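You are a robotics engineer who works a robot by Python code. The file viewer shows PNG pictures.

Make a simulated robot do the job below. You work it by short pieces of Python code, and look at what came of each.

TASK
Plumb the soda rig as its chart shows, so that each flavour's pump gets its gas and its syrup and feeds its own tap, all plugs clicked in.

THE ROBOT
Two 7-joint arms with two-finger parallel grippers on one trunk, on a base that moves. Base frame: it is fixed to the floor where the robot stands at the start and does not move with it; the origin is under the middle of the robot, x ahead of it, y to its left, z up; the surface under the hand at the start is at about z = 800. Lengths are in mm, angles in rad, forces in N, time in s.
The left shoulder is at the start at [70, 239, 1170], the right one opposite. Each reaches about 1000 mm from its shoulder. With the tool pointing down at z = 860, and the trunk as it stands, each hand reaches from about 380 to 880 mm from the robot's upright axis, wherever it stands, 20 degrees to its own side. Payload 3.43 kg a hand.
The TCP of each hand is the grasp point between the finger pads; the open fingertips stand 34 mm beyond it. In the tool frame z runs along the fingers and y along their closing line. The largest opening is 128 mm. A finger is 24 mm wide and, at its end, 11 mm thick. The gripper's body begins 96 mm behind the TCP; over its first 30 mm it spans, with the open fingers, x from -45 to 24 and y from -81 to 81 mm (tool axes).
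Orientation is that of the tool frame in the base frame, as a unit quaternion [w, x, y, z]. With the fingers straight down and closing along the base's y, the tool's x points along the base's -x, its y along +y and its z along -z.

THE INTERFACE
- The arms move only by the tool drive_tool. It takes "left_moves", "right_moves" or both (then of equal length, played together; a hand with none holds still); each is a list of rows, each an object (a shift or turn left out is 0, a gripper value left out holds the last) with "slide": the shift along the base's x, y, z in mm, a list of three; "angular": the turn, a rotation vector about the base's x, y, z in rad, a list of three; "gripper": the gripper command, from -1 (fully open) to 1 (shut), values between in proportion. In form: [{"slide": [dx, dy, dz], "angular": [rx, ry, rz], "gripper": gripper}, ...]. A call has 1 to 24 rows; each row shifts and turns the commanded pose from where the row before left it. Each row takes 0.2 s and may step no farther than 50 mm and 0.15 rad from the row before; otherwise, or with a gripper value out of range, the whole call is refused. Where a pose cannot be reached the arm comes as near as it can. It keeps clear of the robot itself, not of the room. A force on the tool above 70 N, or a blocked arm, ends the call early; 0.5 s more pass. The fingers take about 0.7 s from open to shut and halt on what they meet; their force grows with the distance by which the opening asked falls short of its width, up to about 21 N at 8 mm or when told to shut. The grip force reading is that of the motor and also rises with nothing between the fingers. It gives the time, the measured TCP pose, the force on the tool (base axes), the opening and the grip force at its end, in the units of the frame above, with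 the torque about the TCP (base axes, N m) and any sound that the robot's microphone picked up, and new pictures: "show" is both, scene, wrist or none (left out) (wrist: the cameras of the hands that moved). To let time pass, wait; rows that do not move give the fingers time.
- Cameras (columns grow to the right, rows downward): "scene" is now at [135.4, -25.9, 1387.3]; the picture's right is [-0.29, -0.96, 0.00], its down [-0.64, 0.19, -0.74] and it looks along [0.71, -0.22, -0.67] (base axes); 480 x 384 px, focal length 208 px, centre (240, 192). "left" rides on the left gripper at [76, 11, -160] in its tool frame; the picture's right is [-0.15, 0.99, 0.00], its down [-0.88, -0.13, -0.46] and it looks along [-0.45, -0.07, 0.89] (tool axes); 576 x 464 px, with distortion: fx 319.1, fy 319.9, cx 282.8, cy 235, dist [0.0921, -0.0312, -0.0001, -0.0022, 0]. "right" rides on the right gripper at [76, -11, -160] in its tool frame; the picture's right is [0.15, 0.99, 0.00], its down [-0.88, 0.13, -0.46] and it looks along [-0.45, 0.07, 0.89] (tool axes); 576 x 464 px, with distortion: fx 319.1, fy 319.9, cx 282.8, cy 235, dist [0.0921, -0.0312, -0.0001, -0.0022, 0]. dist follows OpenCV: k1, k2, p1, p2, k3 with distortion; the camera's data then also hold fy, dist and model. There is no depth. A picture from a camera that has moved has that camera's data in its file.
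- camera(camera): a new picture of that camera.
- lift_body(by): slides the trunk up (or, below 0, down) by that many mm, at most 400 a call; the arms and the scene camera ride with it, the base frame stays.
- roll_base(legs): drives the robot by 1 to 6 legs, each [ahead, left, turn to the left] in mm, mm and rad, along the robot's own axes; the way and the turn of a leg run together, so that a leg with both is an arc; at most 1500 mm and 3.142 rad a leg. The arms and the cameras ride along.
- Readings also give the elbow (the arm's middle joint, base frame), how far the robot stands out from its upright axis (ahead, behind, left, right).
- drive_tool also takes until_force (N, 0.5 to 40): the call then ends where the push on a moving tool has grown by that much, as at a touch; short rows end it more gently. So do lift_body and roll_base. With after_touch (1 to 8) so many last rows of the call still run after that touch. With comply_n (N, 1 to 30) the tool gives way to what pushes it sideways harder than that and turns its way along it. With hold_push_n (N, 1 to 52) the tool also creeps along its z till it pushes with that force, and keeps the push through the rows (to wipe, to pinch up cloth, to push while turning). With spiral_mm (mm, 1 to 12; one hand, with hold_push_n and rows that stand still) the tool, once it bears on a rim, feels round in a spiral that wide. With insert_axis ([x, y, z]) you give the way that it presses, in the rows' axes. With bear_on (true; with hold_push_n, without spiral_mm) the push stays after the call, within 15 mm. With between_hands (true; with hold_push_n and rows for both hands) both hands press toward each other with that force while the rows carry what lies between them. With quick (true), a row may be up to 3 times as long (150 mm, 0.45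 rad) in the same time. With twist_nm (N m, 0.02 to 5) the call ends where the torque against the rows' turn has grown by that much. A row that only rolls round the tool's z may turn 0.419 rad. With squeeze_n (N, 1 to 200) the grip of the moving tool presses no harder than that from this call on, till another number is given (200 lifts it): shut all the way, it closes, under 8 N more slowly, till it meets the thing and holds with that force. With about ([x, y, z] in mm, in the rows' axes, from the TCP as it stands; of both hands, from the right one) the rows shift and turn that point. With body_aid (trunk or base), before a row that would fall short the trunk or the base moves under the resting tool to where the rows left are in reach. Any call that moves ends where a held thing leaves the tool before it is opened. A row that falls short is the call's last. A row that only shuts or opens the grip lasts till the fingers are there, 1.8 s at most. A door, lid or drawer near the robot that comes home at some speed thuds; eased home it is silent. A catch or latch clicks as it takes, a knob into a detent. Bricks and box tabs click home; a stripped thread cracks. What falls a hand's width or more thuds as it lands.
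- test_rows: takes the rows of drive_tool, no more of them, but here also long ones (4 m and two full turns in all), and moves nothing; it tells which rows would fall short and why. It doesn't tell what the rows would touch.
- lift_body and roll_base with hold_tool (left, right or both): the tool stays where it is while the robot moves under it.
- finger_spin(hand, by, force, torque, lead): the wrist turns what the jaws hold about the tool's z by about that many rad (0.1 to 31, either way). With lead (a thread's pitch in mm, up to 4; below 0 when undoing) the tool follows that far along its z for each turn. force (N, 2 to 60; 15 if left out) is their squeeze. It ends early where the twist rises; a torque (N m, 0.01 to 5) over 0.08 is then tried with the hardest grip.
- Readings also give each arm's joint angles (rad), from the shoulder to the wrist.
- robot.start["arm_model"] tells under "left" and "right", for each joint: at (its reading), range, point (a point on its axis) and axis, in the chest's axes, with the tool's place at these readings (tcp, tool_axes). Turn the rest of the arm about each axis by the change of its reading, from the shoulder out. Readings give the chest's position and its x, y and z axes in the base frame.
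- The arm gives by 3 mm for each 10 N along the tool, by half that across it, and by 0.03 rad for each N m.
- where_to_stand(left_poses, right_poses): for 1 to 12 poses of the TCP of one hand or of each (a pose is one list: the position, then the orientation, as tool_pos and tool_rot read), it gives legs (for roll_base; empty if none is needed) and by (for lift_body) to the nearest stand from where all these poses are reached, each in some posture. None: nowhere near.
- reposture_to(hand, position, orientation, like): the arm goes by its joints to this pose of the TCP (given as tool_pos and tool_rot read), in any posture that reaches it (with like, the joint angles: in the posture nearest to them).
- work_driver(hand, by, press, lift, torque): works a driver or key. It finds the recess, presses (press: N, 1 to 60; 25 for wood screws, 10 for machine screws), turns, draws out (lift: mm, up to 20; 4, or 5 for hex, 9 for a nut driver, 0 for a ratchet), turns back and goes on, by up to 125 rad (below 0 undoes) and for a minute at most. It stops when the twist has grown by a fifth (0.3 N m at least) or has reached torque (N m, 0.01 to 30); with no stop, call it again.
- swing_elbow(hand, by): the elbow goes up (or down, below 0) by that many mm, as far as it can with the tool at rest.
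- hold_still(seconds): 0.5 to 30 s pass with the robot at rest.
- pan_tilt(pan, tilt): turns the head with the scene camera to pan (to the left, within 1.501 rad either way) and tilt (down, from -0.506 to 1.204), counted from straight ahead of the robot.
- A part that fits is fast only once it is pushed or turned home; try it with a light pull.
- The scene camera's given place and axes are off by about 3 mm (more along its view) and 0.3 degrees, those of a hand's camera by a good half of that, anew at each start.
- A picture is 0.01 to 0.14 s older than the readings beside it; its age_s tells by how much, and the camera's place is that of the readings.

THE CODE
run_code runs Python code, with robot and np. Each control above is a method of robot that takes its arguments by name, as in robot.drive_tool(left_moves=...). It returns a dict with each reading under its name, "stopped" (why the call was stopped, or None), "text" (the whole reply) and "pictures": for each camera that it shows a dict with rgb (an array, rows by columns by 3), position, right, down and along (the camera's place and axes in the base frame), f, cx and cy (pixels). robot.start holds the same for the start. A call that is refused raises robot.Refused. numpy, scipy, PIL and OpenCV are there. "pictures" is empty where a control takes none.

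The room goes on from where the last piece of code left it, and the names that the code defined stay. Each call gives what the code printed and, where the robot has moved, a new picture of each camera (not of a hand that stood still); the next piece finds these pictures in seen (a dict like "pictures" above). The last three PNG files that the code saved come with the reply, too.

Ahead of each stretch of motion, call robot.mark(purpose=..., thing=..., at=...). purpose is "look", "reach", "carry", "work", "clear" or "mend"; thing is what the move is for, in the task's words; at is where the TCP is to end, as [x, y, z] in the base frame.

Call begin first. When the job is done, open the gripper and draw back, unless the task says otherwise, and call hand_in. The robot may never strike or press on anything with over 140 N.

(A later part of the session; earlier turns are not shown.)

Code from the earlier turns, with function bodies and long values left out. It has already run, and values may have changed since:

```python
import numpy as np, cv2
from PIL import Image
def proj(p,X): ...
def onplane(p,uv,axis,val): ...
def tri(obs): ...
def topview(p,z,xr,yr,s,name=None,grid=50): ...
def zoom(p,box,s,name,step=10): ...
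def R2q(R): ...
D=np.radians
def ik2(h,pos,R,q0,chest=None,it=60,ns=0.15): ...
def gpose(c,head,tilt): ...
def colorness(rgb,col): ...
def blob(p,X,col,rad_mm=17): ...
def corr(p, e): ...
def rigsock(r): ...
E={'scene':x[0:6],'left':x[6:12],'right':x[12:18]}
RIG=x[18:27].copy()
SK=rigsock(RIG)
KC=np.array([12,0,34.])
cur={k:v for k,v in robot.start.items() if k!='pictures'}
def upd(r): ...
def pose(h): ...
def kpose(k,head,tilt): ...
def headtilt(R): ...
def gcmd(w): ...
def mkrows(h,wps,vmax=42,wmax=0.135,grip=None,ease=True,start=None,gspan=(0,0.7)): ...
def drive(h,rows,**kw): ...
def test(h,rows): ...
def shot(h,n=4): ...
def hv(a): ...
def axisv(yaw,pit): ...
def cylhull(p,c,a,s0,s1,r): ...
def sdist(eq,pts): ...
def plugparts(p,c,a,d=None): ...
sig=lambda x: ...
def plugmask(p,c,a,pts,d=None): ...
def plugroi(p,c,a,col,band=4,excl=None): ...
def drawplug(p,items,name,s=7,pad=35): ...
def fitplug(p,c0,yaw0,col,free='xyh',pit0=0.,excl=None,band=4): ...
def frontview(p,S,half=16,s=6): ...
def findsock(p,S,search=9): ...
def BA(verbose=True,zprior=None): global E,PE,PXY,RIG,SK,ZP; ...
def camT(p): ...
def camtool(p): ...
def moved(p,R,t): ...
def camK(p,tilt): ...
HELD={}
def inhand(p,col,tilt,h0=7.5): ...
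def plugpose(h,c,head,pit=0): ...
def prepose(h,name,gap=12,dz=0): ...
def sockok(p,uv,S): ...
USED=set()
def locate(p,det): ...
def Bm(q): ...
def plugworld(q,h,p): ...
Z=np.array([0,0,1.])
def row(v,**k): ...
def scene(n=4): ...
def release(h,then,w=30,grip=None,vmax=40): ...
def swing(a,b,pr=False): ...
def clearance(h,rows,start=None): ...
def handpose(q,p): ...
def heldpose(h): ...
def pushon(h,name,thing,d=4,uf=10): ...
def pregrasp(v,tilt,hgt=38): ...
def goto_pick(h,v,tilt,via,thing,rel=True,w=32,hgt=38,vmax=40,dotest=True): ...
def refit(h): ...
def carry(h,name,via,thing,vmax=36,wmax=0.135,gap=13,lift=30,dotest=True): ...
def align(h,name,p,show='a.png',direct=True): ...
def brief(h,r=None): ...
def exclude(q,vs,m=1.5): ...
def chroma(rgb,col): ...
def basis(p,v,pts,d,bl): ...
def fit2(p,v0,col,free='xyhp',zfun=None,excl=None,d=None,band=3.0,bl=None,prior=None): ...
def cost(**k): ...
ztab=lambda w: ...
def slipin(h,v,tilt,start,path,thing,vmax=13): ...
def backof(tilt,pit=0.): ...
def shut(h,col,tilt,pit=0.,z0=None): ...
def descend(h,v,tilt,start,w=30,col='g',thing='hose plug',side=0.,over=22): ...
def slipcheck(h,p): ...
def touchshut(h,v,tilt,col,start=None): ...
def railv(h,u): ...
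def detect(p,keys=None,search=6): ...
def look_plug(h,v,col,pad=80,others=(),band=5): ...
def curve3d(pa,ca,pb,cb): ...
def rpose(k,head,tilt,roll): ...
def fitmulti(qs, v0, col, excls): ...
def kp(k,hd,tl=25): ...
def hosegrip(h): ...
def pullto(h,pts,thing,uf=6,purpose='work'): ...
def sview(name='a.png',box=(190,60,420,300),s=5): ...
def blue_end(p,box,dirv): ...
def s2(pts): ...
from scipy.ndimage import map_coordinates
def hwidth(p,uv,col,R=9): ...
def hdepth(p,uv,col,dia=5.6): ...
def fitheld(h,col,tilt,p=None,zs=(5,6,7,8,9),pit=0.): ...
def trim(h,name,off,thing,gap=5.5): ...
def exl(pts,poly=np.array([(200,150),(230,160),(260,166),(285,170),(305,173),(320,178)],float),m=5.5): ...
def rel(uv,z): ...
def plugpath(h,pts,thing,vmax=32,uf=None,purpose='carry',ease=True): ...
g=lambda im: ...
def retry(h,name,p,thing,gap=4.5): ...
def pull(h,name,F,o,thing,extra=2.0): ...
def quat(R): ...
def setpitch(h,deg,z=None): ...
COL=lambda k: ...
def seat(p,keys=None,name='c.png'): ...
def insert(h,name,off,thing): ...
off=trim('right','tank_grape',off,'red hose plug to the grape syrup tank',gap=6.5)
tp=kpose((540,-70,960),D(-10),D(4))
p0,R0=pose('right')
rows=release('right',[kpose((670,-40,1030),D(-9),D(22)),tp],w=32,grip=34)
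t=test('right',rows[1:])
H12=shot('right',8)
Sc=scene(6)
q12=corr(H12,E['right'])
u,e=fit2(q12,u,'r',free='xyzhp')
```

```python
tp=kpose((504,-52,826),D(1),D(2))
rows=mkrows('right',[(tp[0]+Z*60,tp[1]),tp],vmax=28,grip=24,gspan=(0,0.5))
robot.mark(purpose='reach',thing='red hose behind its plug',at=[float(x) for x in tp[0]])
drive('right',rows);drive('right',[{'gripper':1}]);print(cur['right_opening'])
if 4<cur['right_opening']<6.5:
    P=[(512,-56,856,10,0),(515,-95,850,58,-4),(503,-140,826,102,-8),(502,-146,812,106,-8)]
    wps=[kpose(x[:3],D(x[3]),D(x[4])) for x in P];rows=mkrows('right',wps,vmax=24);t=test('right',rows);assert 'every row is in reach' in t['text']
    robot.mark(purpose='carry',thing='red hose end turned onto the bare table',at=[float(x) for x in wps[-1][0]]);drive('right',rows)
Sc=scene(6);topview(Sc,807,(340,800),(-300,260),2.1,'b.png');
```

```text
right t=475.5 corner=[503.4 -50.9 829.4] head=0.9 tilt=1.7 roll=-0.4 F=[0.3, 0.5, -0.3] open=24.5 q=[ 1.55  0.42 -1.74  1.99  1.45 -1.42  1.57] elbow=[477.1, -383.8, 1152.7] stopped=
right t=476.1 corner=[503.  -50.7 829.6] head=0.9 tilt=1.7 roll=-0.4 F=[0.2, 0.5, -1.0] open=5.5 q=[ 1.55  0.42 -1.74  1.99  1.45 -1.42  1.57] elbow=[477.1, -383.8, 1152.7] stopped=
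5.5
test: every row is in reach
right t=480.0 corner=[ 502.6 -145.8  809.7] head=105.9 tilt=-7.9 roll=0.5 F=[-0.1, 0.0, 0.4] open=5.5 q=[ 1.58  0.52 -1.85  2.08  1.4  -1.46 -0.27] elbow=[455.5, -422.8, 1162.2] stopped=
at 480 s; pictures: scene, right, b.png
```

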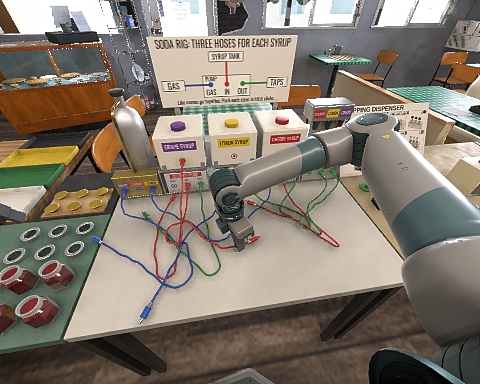

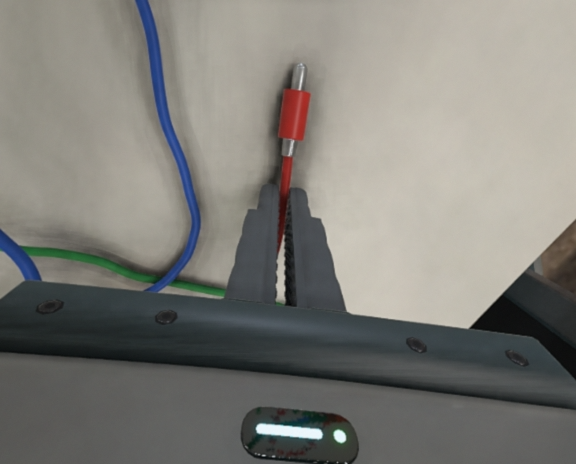

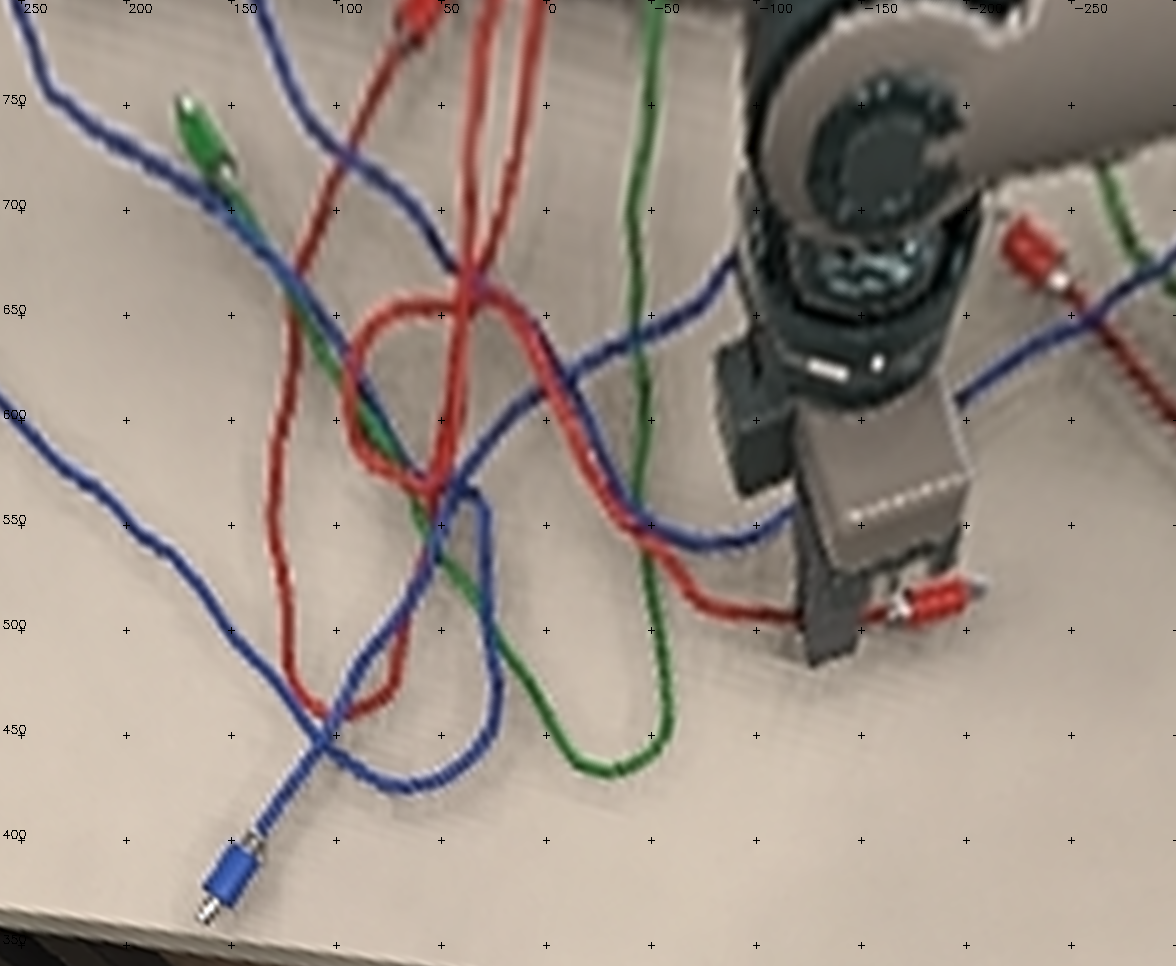

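```python
tp=kpose((508,-160,809),D(132),D(-8))
robot.mark(purpose='carry',thing='red hose end turned onto the bare table',at=[float(x) for x in tp[0]])
drive('right',mkrows('right',[tp],vmax=20))
p,R=pose('right');robot.mark(purpose='clear',thing='red hose',at=[float(x) for x in p+Z*60])
drive('right',[{'gripper':gcmd(26)}])
up=kpose((505,-150,885),D(95),D(0));drive('right',mkrows('right',[(p+Z*35,R),up],vmax=35,grip=30))
Sc=scene(6);topview(Sc,807,(340,800),(-300,260),2.1,'b.png');
```

```text
right t=481.6 corner=[ 507.7 -159.2  808.4] head=132.4 tilt=-7.7 roll=-0.2 F=[0.6, 0.6, -0.2] open=5.5 q=[ 1.6   0.58 -1.9   2.16  1.32 -1.4  -0.7 ] elbow=[442.1, -447.9, 1171.0] stopped=
right t=486.8 corner=[ 507.1 -159.5  808.5] head=132.2 tilt=-7.8 roll=-0.0 F=[0.5, -0.4, 0.5] open=26.7 q=[ 1.6   0.58 -1.9   2.16  1.32 -1.4  -0.69] elbow=[442.9, -449.3, 1173.2] stopped=
right t=488.8 corner=[ 505.6 -150.3  886.2] head=94.9 tilt=-0.3 roll=-0.2 F=[0.0, -0.6, -0.7] open=29.8 q=[ 1.7   0.63 -1.76  2.11  1.59 -1.42 -0.19] elbow=[432.6, -465.9, 1207.8] stopped=
at 489 s; pictures: scene, right, b.png
```

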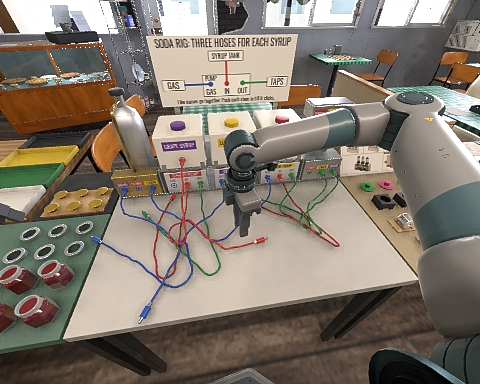

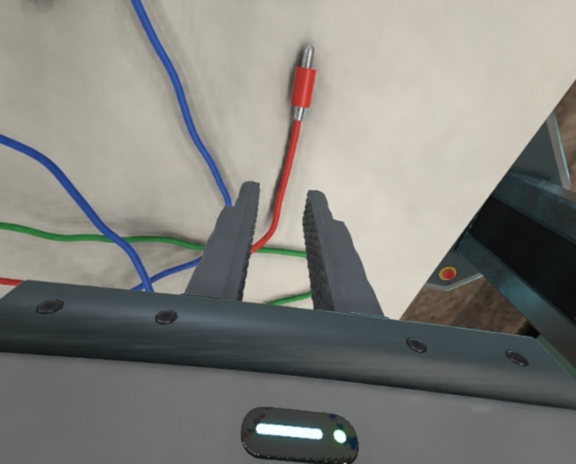

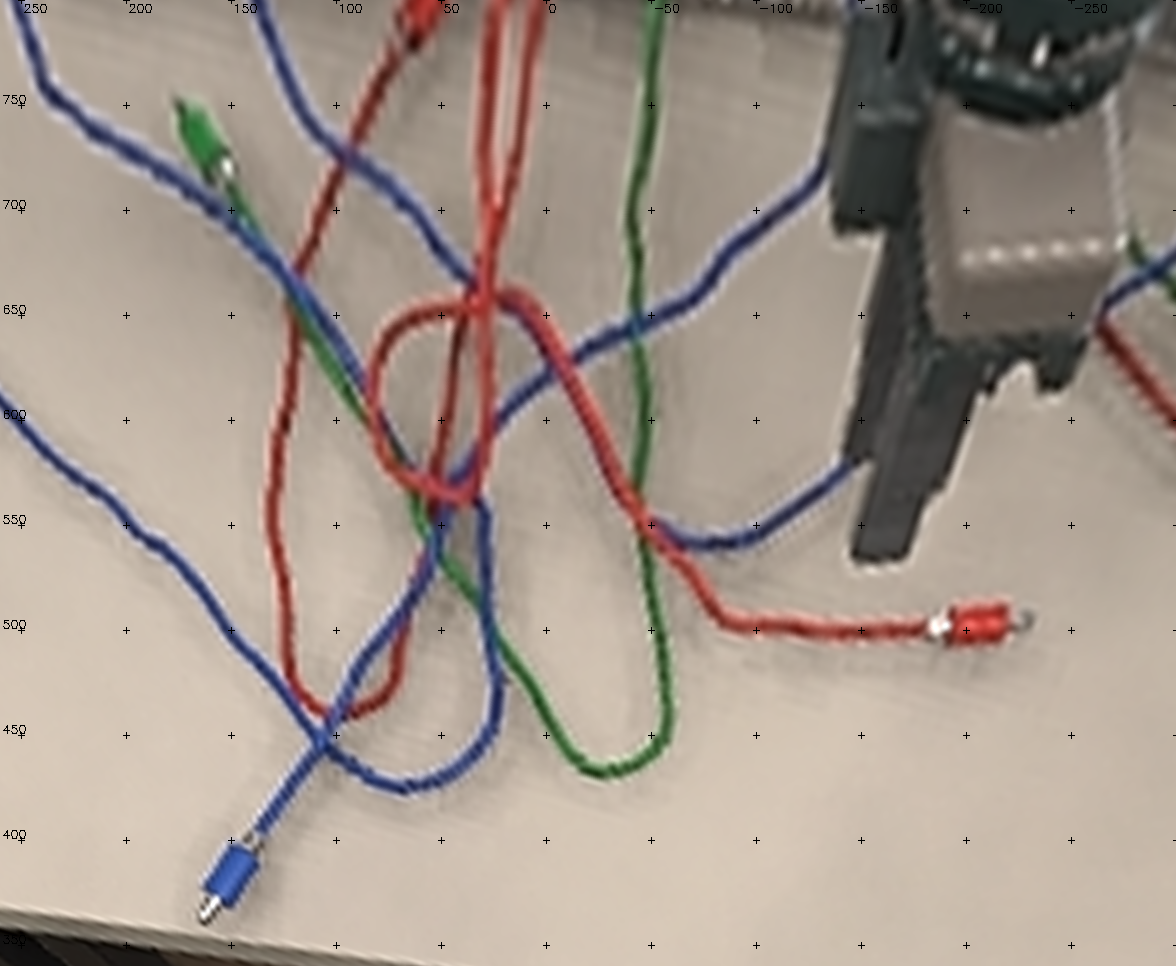

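```python
p=shot('right',6);q=corr(p,E['right']);vb,e=fitplug(q,[503,-205,807.9],D(-87),'r',band=5);vb,e=fitplug(q,vb[:3],vb[3],'r');print(vb[:3].round(1),np.degrees(vb[3:]).round(1),e)
for tl in(24,28,32):
    wps=[kpose((503,-165,895),D(10),D(10)),kpose((502,-185,870),D(-60),D(tl)),pregrasp(vb,D(tl),40),pregrasp(vb,D(tl),0)]
    test('right',mkrows('right',wps))
```

```text
[ 502.6 -204.7  807.9] [-85.   0.] 0.1060461541994415
test: every row is in reach
test: every row is in reach
test: right hand would fall short: row 13, 14 (row 13: joint 6, 7 at its end (1 is at the shoulder); short by 24.0 mm and 0.087 rad; another posture of the arm reaches the last pose; with body_aid the robot looks for a place from which the rows are in reach)
at 489 s; pictures: scene
```

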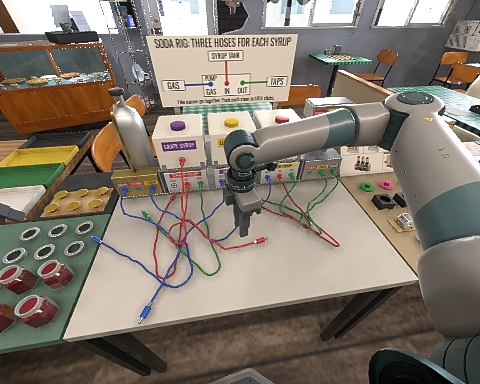

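```python
T=D(25)
r=goto_pick('right',vb,T,[(503,-165,895,10,10),(502,-185,870,-60,25)],'red hose plug for grape pump IN',rel=False,w=30,hgt=40)
vb,e,hp,q=look_plug('right',vb,'r');print(np.degrees(vb[4]));vb[4]=0
ok=descend('right',vb,T,hp,w=30,col='r',thing='red hose plug for grape pump IN');print(ok)
```

```text
26 rows
  body clear of rig face 193, of table 153
test: every row is in reach
right t=495.1 corner=[ 501.3 -190.7  841.2] head=-84.8 tilt=25.2 roll=-0.2 F=[-0.2, -0.1, 0.0] open=29.8 q=[ 1.37  0.52 -1.56  2.07  1.32 -2.01  3.02] elbow=[448.3, -427.1, 1095.2] stopped=
  sockets {} shift [0. 0. 0.]
  plug [ 503.6 -203.5  808.6] heading, pitch [-85.4   3.4] fit 0.062
3.401171338093616
  body clear of rig face 201, of table 117
right t=496.2 corner=[ 501.4 -188.3  804.2] head=-85.6 tilt=25.0 roll=0.0 F=[-0.7, -0.3, -0.9] open=29.8 q=[ 1.31  0.52 -1.57  2.04  1.25 -1.99  3.01] elbow=[444.2, -422.5, 1069.2] stopped=
right t=498.2 corner=[ 501.7 -191.1  801.6] head=-85.6 tilt=25.0 roll=0.2 F=[-0.5, 0.6, -0.6] open=29.8 q=[ 1.3   0.52 -1.57  2.05  1.24 -1.99  3.01] elbow=[442.9, -422.0, 1065.1] stopped=
   extra {'a touch in row 4; it went on from row 5': ''}
right t=498.9 corner=[ 501.2 -191.1  801.3] head=-85.7 tilt=25.1 roll=0.1 F=[-0.3, 1.0, 0.2] open=14.8 q=[ 1.3   0.52 -1.57  2.05  1.24 -1.99  3.01] elbow=[445.5, -423.7, 1069.8] stopped=
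in hand (from corner): [12.71  0.28  7.7 ] pitch 0.0 fit 0.106 | free [12.8  0.3  7.7] [0.2 1.7] 0.101
True
at 499 s; pictures: scene, right, b.png, a.png
```

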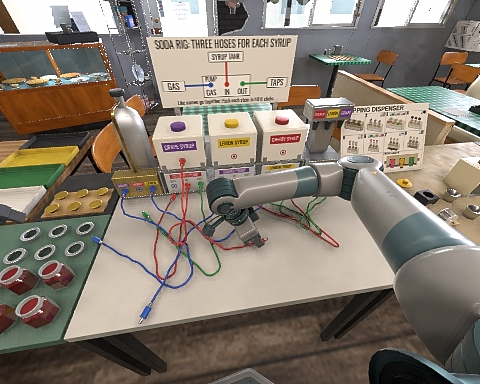

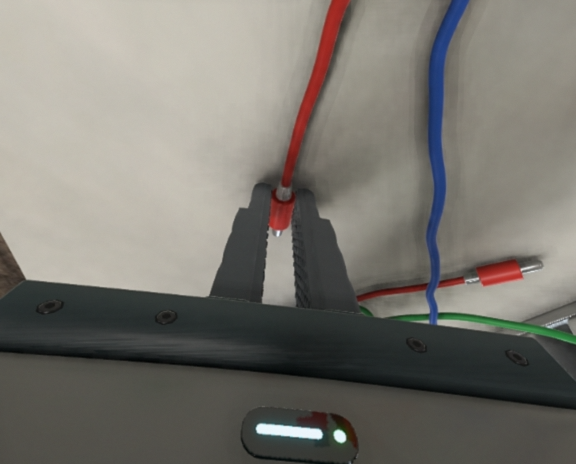

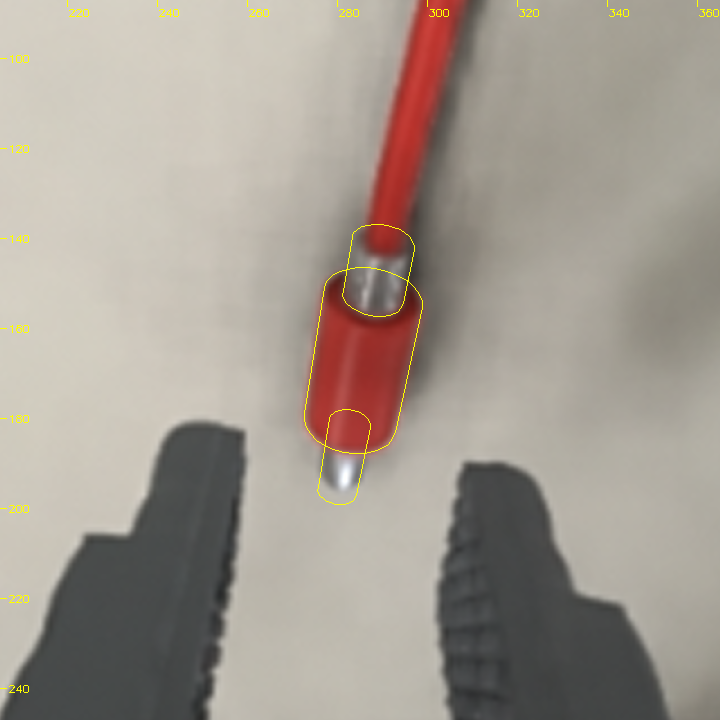

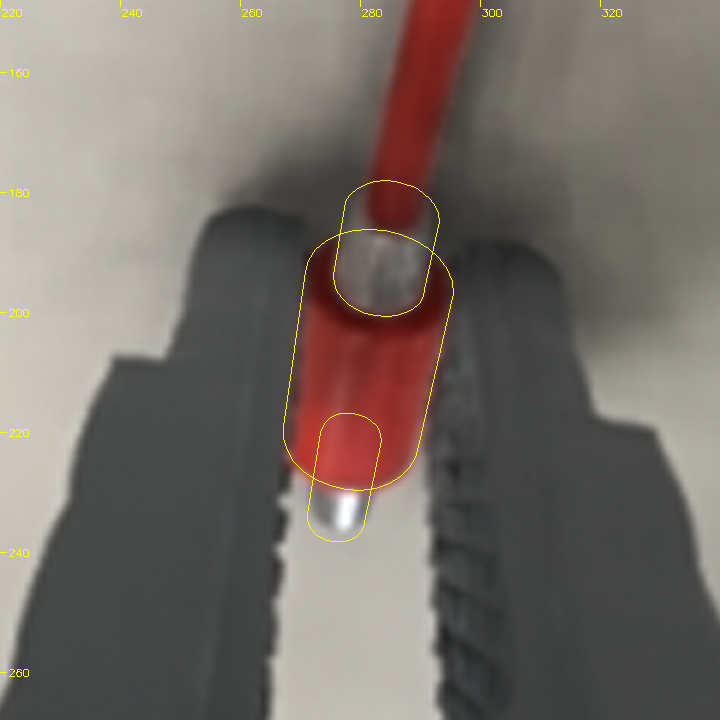

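```python
pA,off,det=carry('right','grape_in',[(560,-180,880,-55),(650,-160,885,-28),(715,-182,865,-12)],'red hose plug to grape pump IN',vmax=28,lift=35)
Sc=scene(4);topview(Sc,803,(230,900),(-700,420),1.1,'b.png');
```

```text
14 rows
  body clear of rig face 57, of table 126
test: every row is in reach
right t=502.3 corner=[ 733.6 -185.7  841.1] head=-7.8 tilt=25.0 roll=0.1 F=[0.6, -0.2, -0.6] open=14.8 q=[ 1.57  0.58 -1.8   1.67  1.11 -1.22  1.35] elbow=[444.0, -450.0, 1171.2] stopped=
  in hand now [13.2  0.3  7.7] [-0.7  2.8] was [12.8  0.3  7.7] [0.2 1.7] fit 0.12
  sockets {} shift [0. 0. 0.]
  grape_in: gap 11.3, need left -1.1, up -0.6; plug yaw -0.0 pitch -0.0
at 502 s; pictures: scene, right, c.png, a.png, b.png
```

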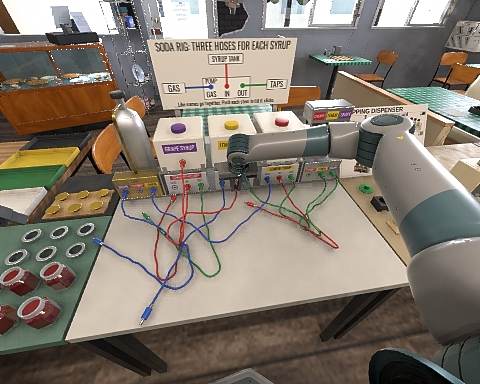

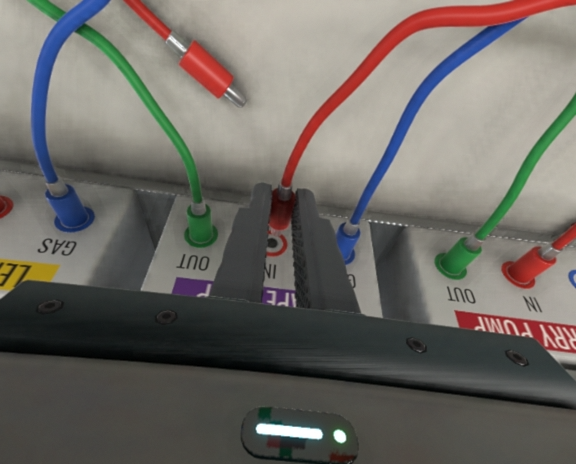

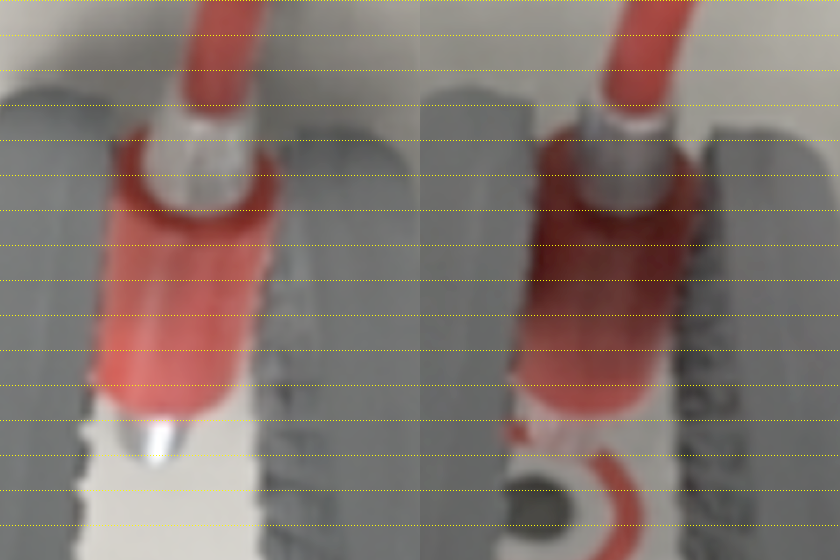

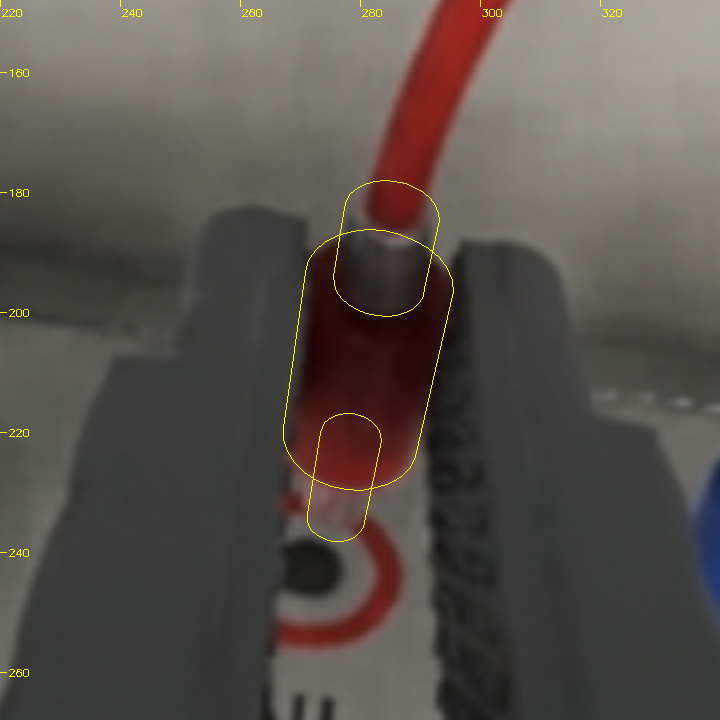

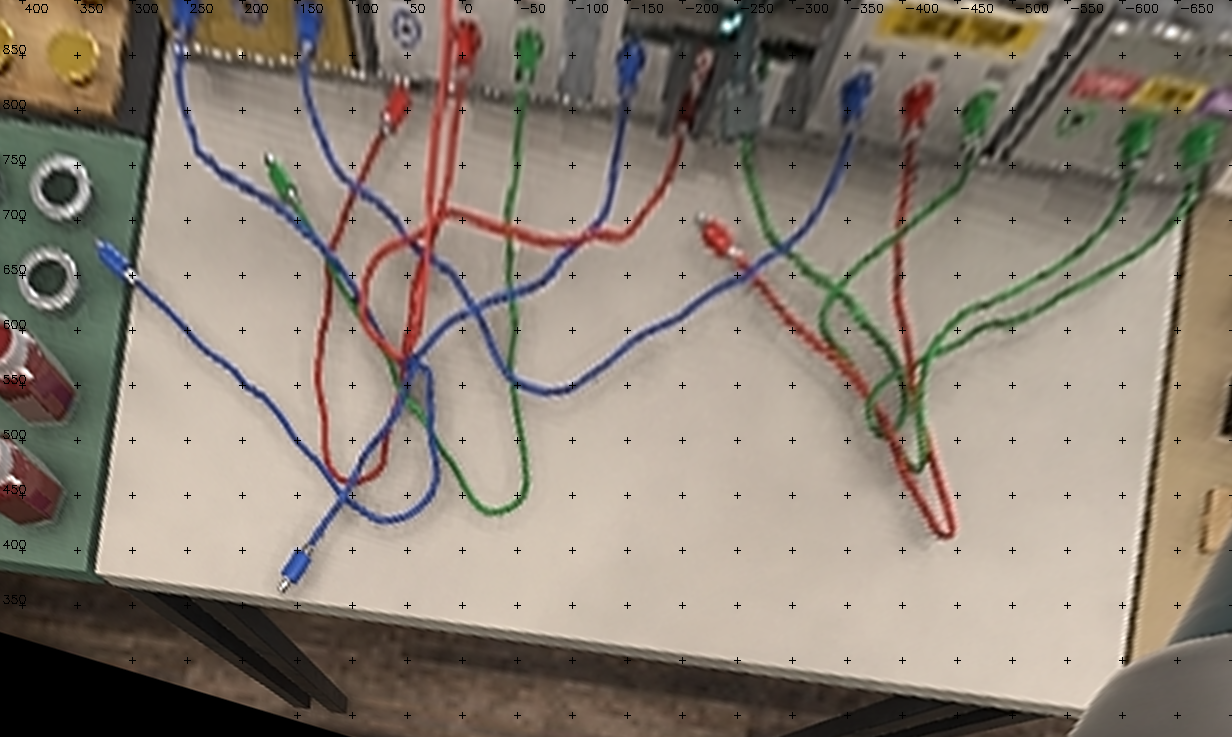

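```python
def holefit(p,name,q=None,search=5):
    """centre of a partly hidden hole: match dark disc + light gap + coloured ring, skipping fingers and plug"""
    q=q or corr(p,E[p['name']]);V=hv(RIG[2]+np.pi/2);S=SK[name];u0=proj(q,S);Cm,Ym=chroma(p['rgb'],COL(name))
    t=np.linspace(0,2*np.pi,48,endpoint=False);circ=lambda r:proj(q,S+r*(np.outer(np.cos(t),V)+np.outer(np.sin(t),Z)))-u0
    h=p['name'];H=HELD[h];ck=camK(p,H['tilt']);hull=cylhull(ck,H['v'][:3],axisv(0,H['v'][4]),-13,13,8.5)[1];st=cylhull(ck,H['v'][:3],axisv(0,H['v'][4]),10,27,4.2)[1]
    lo,hi=(268.0,290.0) if h=='right' else (275.5,298.0)
    vis=lambda P:(P[:,0]>lo)&(P[:,0]<hi)&(sdist(hull,P)>0.5)&(sdist(st,P)>0.5)
    g=lambda A,P:map_coordinates(A,[P[:,1],P[:,0]],order=1)
    c={r:circ(r) for r in(3.0,4.8,7.3,9.7,12.0)};best=None
    for du in np.arange(-search,search+.01,.2):
        for dv in np.arange(-search,search+.01,.2):
            o=u0+[du,dv];m1=vis(o+c[3.0])&vis(o+c[4.8]);m2=vis(o+c[7.3])&vis(o+c[9.7])&vis(o+c[12.0])
            if m2.sum()<8: continue
            s=(2*g(Cm,o+c[9.7])-g(Cm,o+c[7.3])-g(Cm,o+c[12.0]))[m2].mean()*0.5
            if m1.sum()>8: s+=(g(Ym,o+c[4.8])-g(Ym,o+c[3.0]))[m1].mean()
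            if best is None or s>best[0]: best=(s,o)
    return best[1],u0
def align2(h,name,p,uv=None,show='a.png'):
    det=detect(p)
    if uv is not None: det[name]=np.array(uv,float)
    elif name not in det: det[name],u0=holefit(p,name);print('  hole at',det[name].round(1),'predicted',u0.round(1))
    q=locate(p,det);n=hv(RIG[2]);V=hv(RIG[2]+np.pi/2);c,a=plugworld(q,h,p);S=SK[name];tip=c+28*a;off=np.array([(S-tip)@n,(S-tip)@V,(S-tip)[2]])
    print(f'  {name}: gap {off[0]:.1f}, need left {off[1]:.1f}, up {off[2]:.1f}; plug yaw {np.degrees(np.arctan2(a@V,a@n)):.1f} pitch {np.degrees(np.arcsin(a[2])):.1f}')
    box=(255,195,310,265);im=zoom((255*(p['rgb']/255.)**0.7).astype(np.uint8),box,12,None,5);t=np.linspace(0,2*np.pi,60)
    for r_ in(3.9,8.3,11): cv2.polylines(im,[((proj(q,S+r_*(np.outer(np.cos(t),V)+np.outer(np.sin(t),Z)))-box[:2])*12).round().astype(np.int32)],True,(0,255,255),1)
    for P_,_ in plugparts(q,c,a): cv2.polylines(im,[((P_-box[:2])*12).round().astype(np.int32)],True,(255,255,0),1)
    Image.fromarray(im).save(show);return off
off=align2('right','grape_in',pA)
```

```text
hole at [272.1 242.9] predicted [272.7 242.7]
  sockets {'grape_in': [0.0, -0.0]} shift [ 0.4 -0.1  0. ]
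  grape_in: gap 11.4, need left -1.6, up -0.4; plug yaw 0.0 pitch -0.0
at 502 s; pictures: a.png
```

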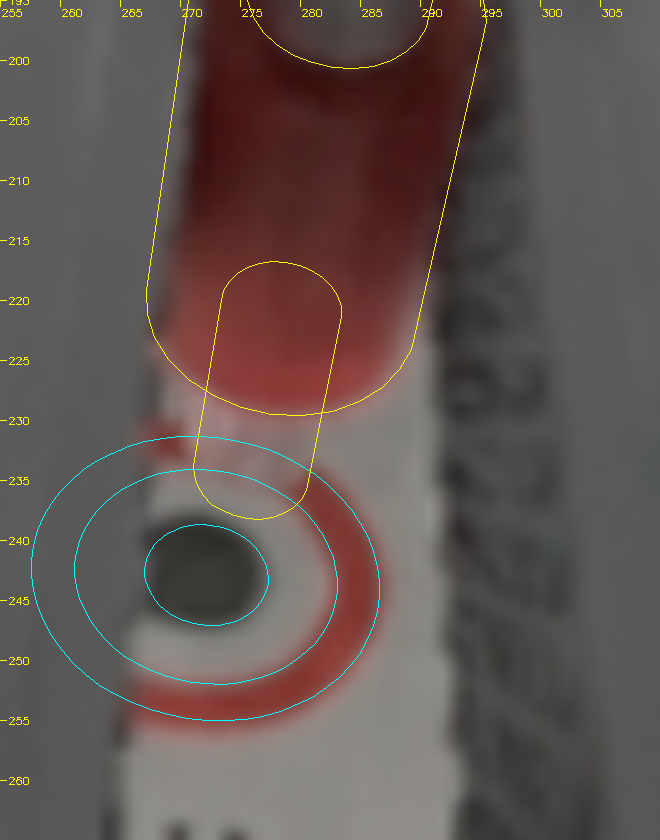

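```python
def trim2(h,name,off,thing,gap=6.5):
    n=hv(RIG[2]);V=hv(RIG[2]+np.pi/2);d=n*(off[0]-gap)+V*off[1]+Z*off[2]
    robot.mark(purpose='carry',thing=thing,at=[float(x) for x in pose(h)[0]+d])
    drive(h,[row(d*0.6),row(d*0.4)]);p=shot(h);return align2(h,name,p,show='c.png')
def pull(h,name,F,o,thing,extra=2.0):
    n=hv(RIG[2]);robot.mark(purpose='work',thing='light pull: '+thing,at=[float(x) for x in pose(h)[0]])
    d=0.48*max(F,0)+extra;k=max(2,int(np.ceil(d/1.8)))
    r=drive(h,[row(-n*d/k)]*k,until_force=float(max(F,0)+4))
    p=shot(h);o2,_,_=align(h,name,p);F2=np.array(cur[h+'_ft_force'])@n
    print('  pull',round(F2,1),'N, moved out',round(o2[0]-o[0],1),'heard',r.get('heard'),'force stop',bool(r['stopped']))
    ok=(F2>1.5 or bool(r['stopped'])) and o2[0]-o[0]<1.2
    if ok: USED.add(name)
    return ok
off=trim2('right','grape_in',off,'red hose plug to grape pump IN')
if np.hypot(off[1],off[2])<2.5: print(insert('right','grape_in',off,'red plug into grape pump IN'),USED)
```

```text
right t=503.1 corner=[ 737.1 -189.7  841.3] head=-7.8 tilt=25.0 roll=0.1 F=[-0.4, 0.4, -0.5] open=14.8 q=[ 1.57  0.58 -1.79  1.65  1.11 -1.22  1.34] elbow=[447.3, -446.7, 1169.4] stopped=
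  sockets {'grape_in': [0.1, 0.0]} shift [1.  0.5 0. ]
  grape_in: gap 6.3, need left -0.4, up 1.4; plug yaw -0.0 pitch 0.1
right t=505.7 corner=[ 757.2 -192.6  843.1] head=-7.8 tilt=23.9 roll=0.0 F=[-16.9, 2.2, 3.3] open=14.8 q=[ 1.56  0.55 -1.78  1.55  1.16 -1.2   1.25] elbow=[450.7, -442.2, 1164.9] stopped=
   extra {'heard': 'snap'}
  sockets {} shift [0. 0. 0.]
  grape_in: gap -13.8, need left 0.2, up -1.8; plug yaw 0.1 pitch -1.0
  heard snap push 17.0
right t=507.2 corner=[ 757.7 -190.7  841.2] head=-7.8 tilt=25.1 roll=0.1 F=[4.8, 1.2, 0.4] open=14.8 q=[ 1.56  0.57 -1.78  1.58  1.13 -1.2   1.28] elbow=[447.7, -444.2, 1165.5] stopped=
  sockets {} shift [0. 0. 0.]
  grape_in: gap -12.9, need left -0.2, up -0.8; plug yaw -0.0 pitch 0.2
  pull 4.6 N, moved out 0.9 heard None force stop False
True {'grape_gas', 'tank_grape', 'cherry_in', 'tap_lemon', 'lemon_gas', 'cherry_out', 'lemon_out', 'lemon_in', 'grape_out', 'gas_grape', 'grape_in', 'tap_grape', 'gas_lemon'}
at 507 s; pictures: scene, right, c.png, a.png
```

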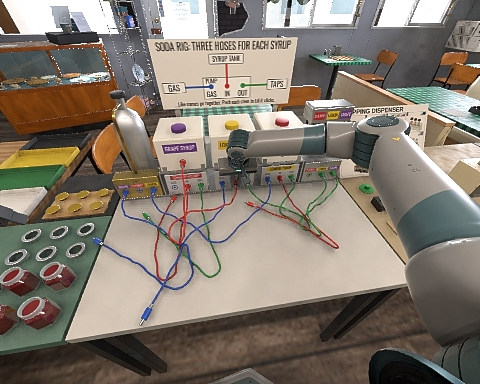

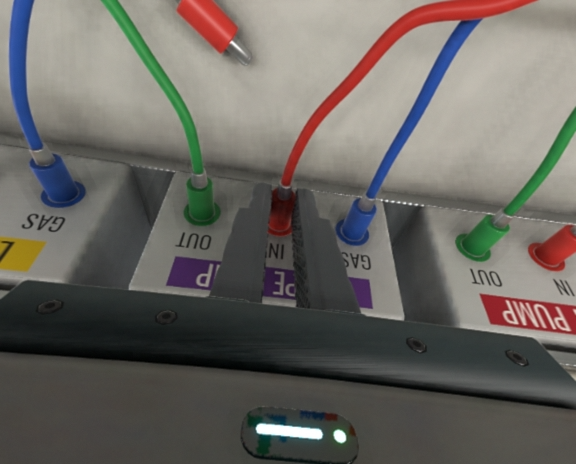

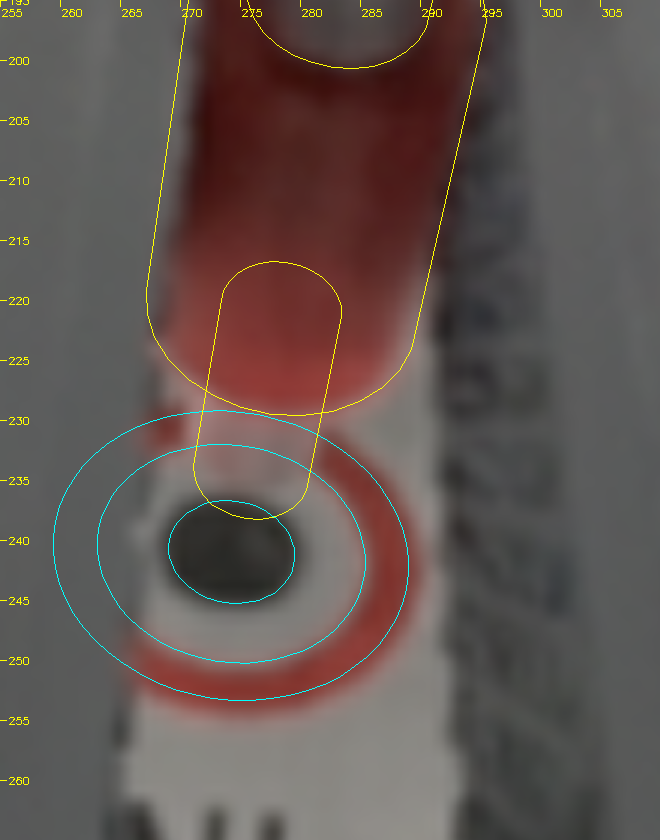

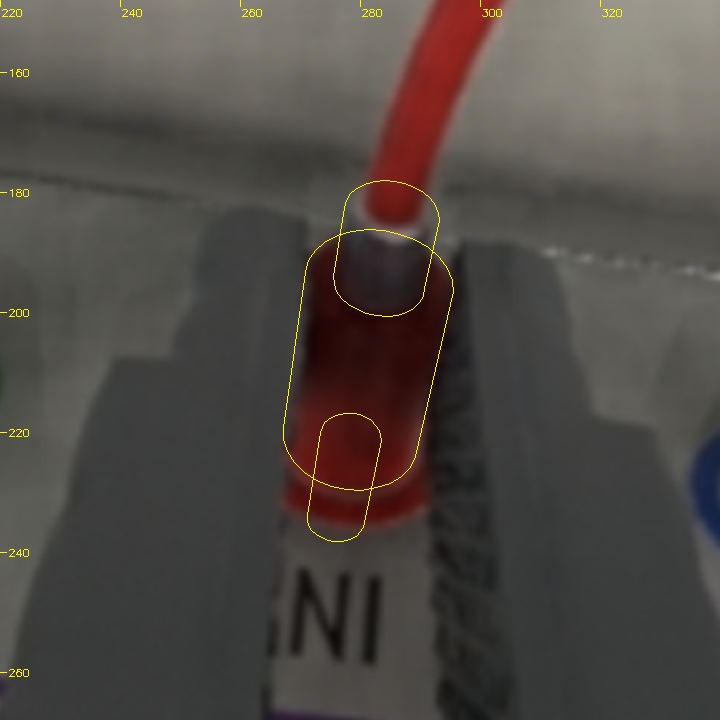

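```python
v=np.array([682,-228,807.9,D(40),0.]);T=D(28)
r=goto_pick('right',v,T,[(700,-212,895,18,27)],'red hose plug for the lemon syrup tank',rel=True,w=28,hgt=46,vmax=34)
p=shot('right',6);q=locate(p,detect(p));hp=handpose(q,p)
vb,e=fitplug(q,[682,-228,809],D(40),'r',band=5);vb,e=fitplug(q,vb[:3],vb[3],'r');vb,e=fit2(q,vb,'r',zfun=ztab);vb,e=fit2(q,vb,'r',zfun=ztab);print(vb[:3].round(1),np.degrees(vb[3:]).round(1),e)
drawplug(q,[(vb[:3],axisv(vb[3],vb[4]))],'b.png',s=4.5,pad=90)
Sc=scene(6);zoom(Sc,(230,175,350,265),9,'a.png',0);
```

```text
9 rows
  body clear of rig face 33, of table 156
test: every row is in reach
right t=508.6 corner=[ 757.3 -190.7  841.3] head=-7.8 tilt=25.0 roll=0.1 F=[-0.3, -0.4, 0.2] open=31.8 q=[ 1.56  0.56 -1.78  1.58  1.13 -1.2   1.28] elbow=[449.4, -442.2, 1165.5] stopped=
right t=510.9 corner=[ 669.6 -240.1  847.9] head=40.1 tilt=27.7 roll=0.3 F=[-0.1, 1.0, -0.6] open=28.7 q=[ 1.58  0.92 -1.78  1.85  1.38 -0.9   0.3 ] elbow=[358.0, -561.1, 1163.5] stopped=
  sockets {} shift [0. 0. 0.]
[ 678.7 -232.1  808.5] [44.3  2.7] 0.0545039746409104
at 511 s; pictures: scene, right, b.png, a.png
```

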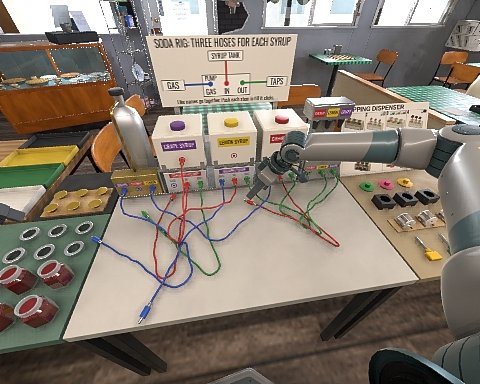

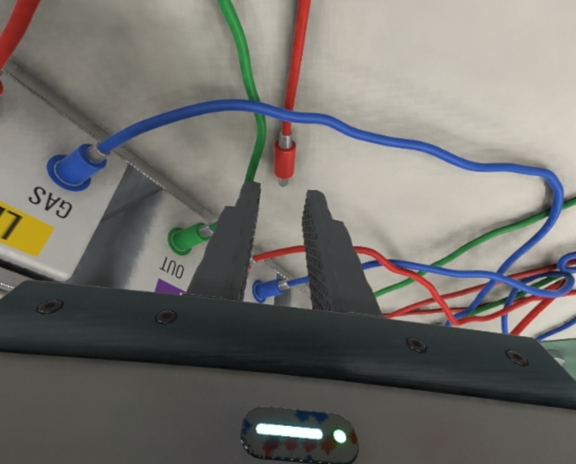

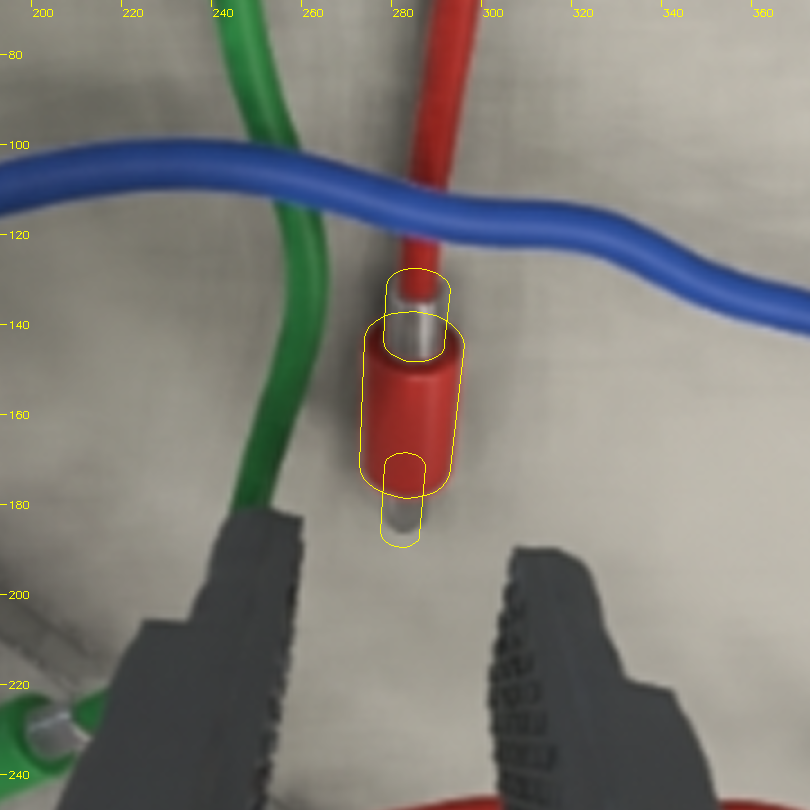

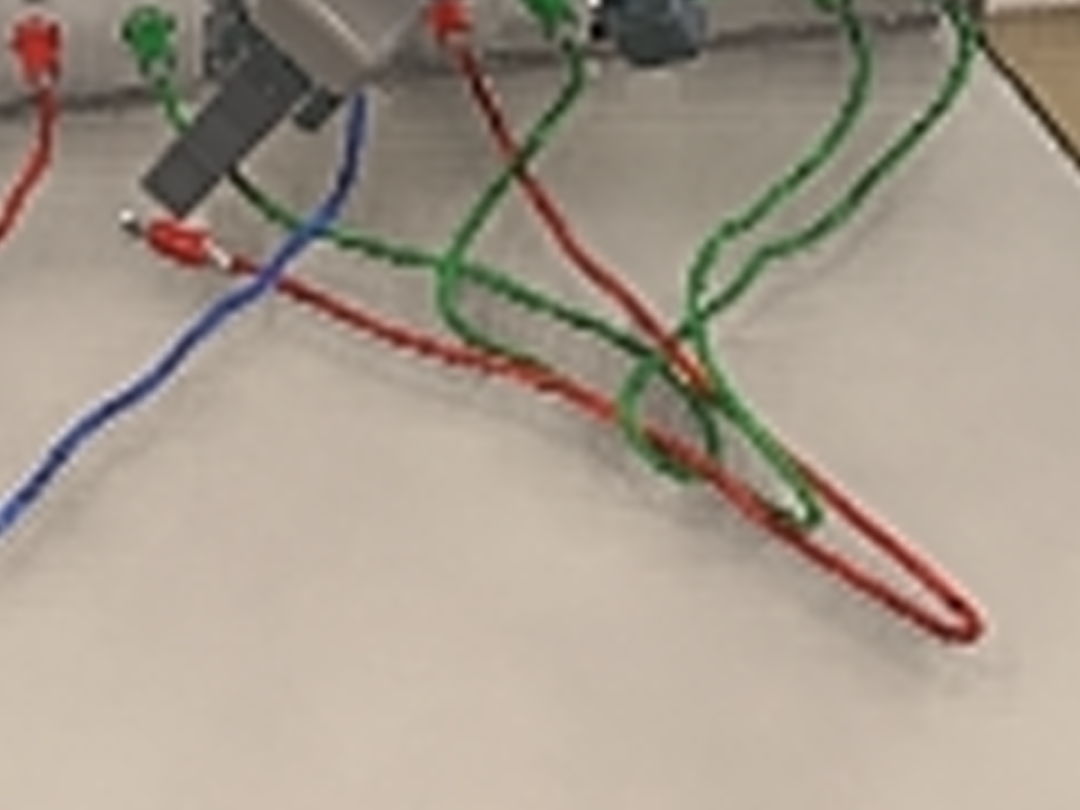

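```python
f=hv(vb[3]);l=hv(vb[3]+np.pi/2)
def sp(pts): return [(230+x/9,175+y/9) for x,y in pts]
g2s=sp([(160,80),(178,120),(205,148),(240,180),(275,212),(320,236),(380,255),(450,268)])
b1s=sp([(358,100),(350,170),(320,225),(270,275),(215,320),(150,385),(80,440)])
for nm,a,b in(('G2',[(246,75),(253,97),(261,122),(260,143),(254,160),(248,178)],g2s),('B1',[(230,104),(260,108),(290,116),(320,118),(350,131)],b1s)):
    X=curve3d(q,a,Sc,b);print(nm)
    for x in X: d=x[:3]-vb[:3];print('  ',x,'along',round(d@f,1),'left',round(d@l,1),'height',round(x[2]-800,1))
```

```text
G2
   [ 650.2 -293.4  816.7    0. ] along -63.2 left -24.1 height 16.7
   [ 654.4 -283.6  820.7    0. ] along -53.3 left -20.0 height 20.7
   [ 658.3 -272.5  827.9    0. ] along -42.8 left -14.8 height 27.9
   [ 667.2 -264.3  831.5    0.1] along -30.7 left -15.1 height 31.5
   [ 677.6 -259.2  834.8    0. ] along -19.7 left -18.7 height 34.8
   [ 689.7 -252.9  838.1    0.1] along -6.6 left -22.6 height 38.1
B1
   [ 659.3 -293.8  834.7    0. ] along -56.9 left -30.7 height 34.7
   [ 647.7 -282.3  836.1    0. ] along -57.2 left -14.4 height 36.1
   [ 634.5 -272.4  844.4    0. ] along -59.8 left 1.9 height 44.4
   [ 632.9 -249.   821.8    0. ] along -44.6 left 19.8 height 21.8
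   [ 615.8 -245.5  845.1    0. ] along -54.4 left 34.2 height 45.1
at 511 s; pictures: none, as the robot has not moved
```

```python
vb[4]=0
slipin('right',vb,T,hp,[(-12,11,46,22),(-12,11.5,19.5,22),(-12,0.5,19,22),(-12.3,0,3.2,22)],'red hose plug for the lemon syrup tank',vmax=12)
p=shot('right',6);q=locate(p,detect(p));hp=handpose(q,p);kc=hp[0]+hp[1]@KC
v2,e=fit2(q,vb,'r',zfun=ztab,band=2);print(v2[:3].round(1),np.degrees(v2[3:]).round(1),e,'corner',kc.round(1),((kc-v2[:3])@f).round(1),((kc-v2[:3])@l).round(1))
drawplug(q,[(v2[:3],axisv(v2[3],v2[4]))],'b.png',s=5,pad=80)
if abs((kc-v2[:3])@l)<3 and abs((kc-v2[:3])@f+12.5)<2.5:
    v2[4]=0;ok=touchshut('right',v2,T,'r');print(ok)
```

```text
body clear of rig face 48, of table 114
right t=512.7 corner=[ 670.2 -241.2  804. ] head=44.1 tilt=28.3 roll=0.0 F=[0.4, 0.6, 0.7] open=21.7 q=[ 1.49  0.91 -1.78  1.8   1.37 -0.83  0.18] elbow=[354.4, -559.6, 1138.4] stopped=
  sockets {} shift [0. 0. 0.]
[ 678.8 -231.9  808.4] [45.8  2.4] 0.170544257990894 corner [ 669.6 -240.9  805.8] -12.8 -0.0
right t=514.3 corner=[ 669.  -239.9  800. ] head=44.1 tilt=28.3 roll=0.0 F=[0.1, 0.1, 0.6] open=21.7 q=[ 1.51  0.91 -1.82  1.8   1.37 -0.8   0.19] elbow=[358.6, -557.1, 1139.2] stopped=stopped in row 5 (right hand): the force on the tool changed by as much as was asked; the 
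right t=514.9 corner=[ 669.9 -241.2  799.8] head=44.1 tilt=28.2 roll=-0.1 F=[0.3, -0.2, 1.1] open=14.5 q=[ 1.51  0.91 -1.82  1.79  1.37 -0.8   0.19] elbow=[358.0, -554.6, 1139.8] stopped=
in hand (from corner): [12.87  0.79  7.7 ] pitch 0.0 fit 0.158 | free [12.1  0.8  7.7] [-0.1  8.8] 0.109
True
at 515 s; pictures: scene, right, b.png, a.png
```

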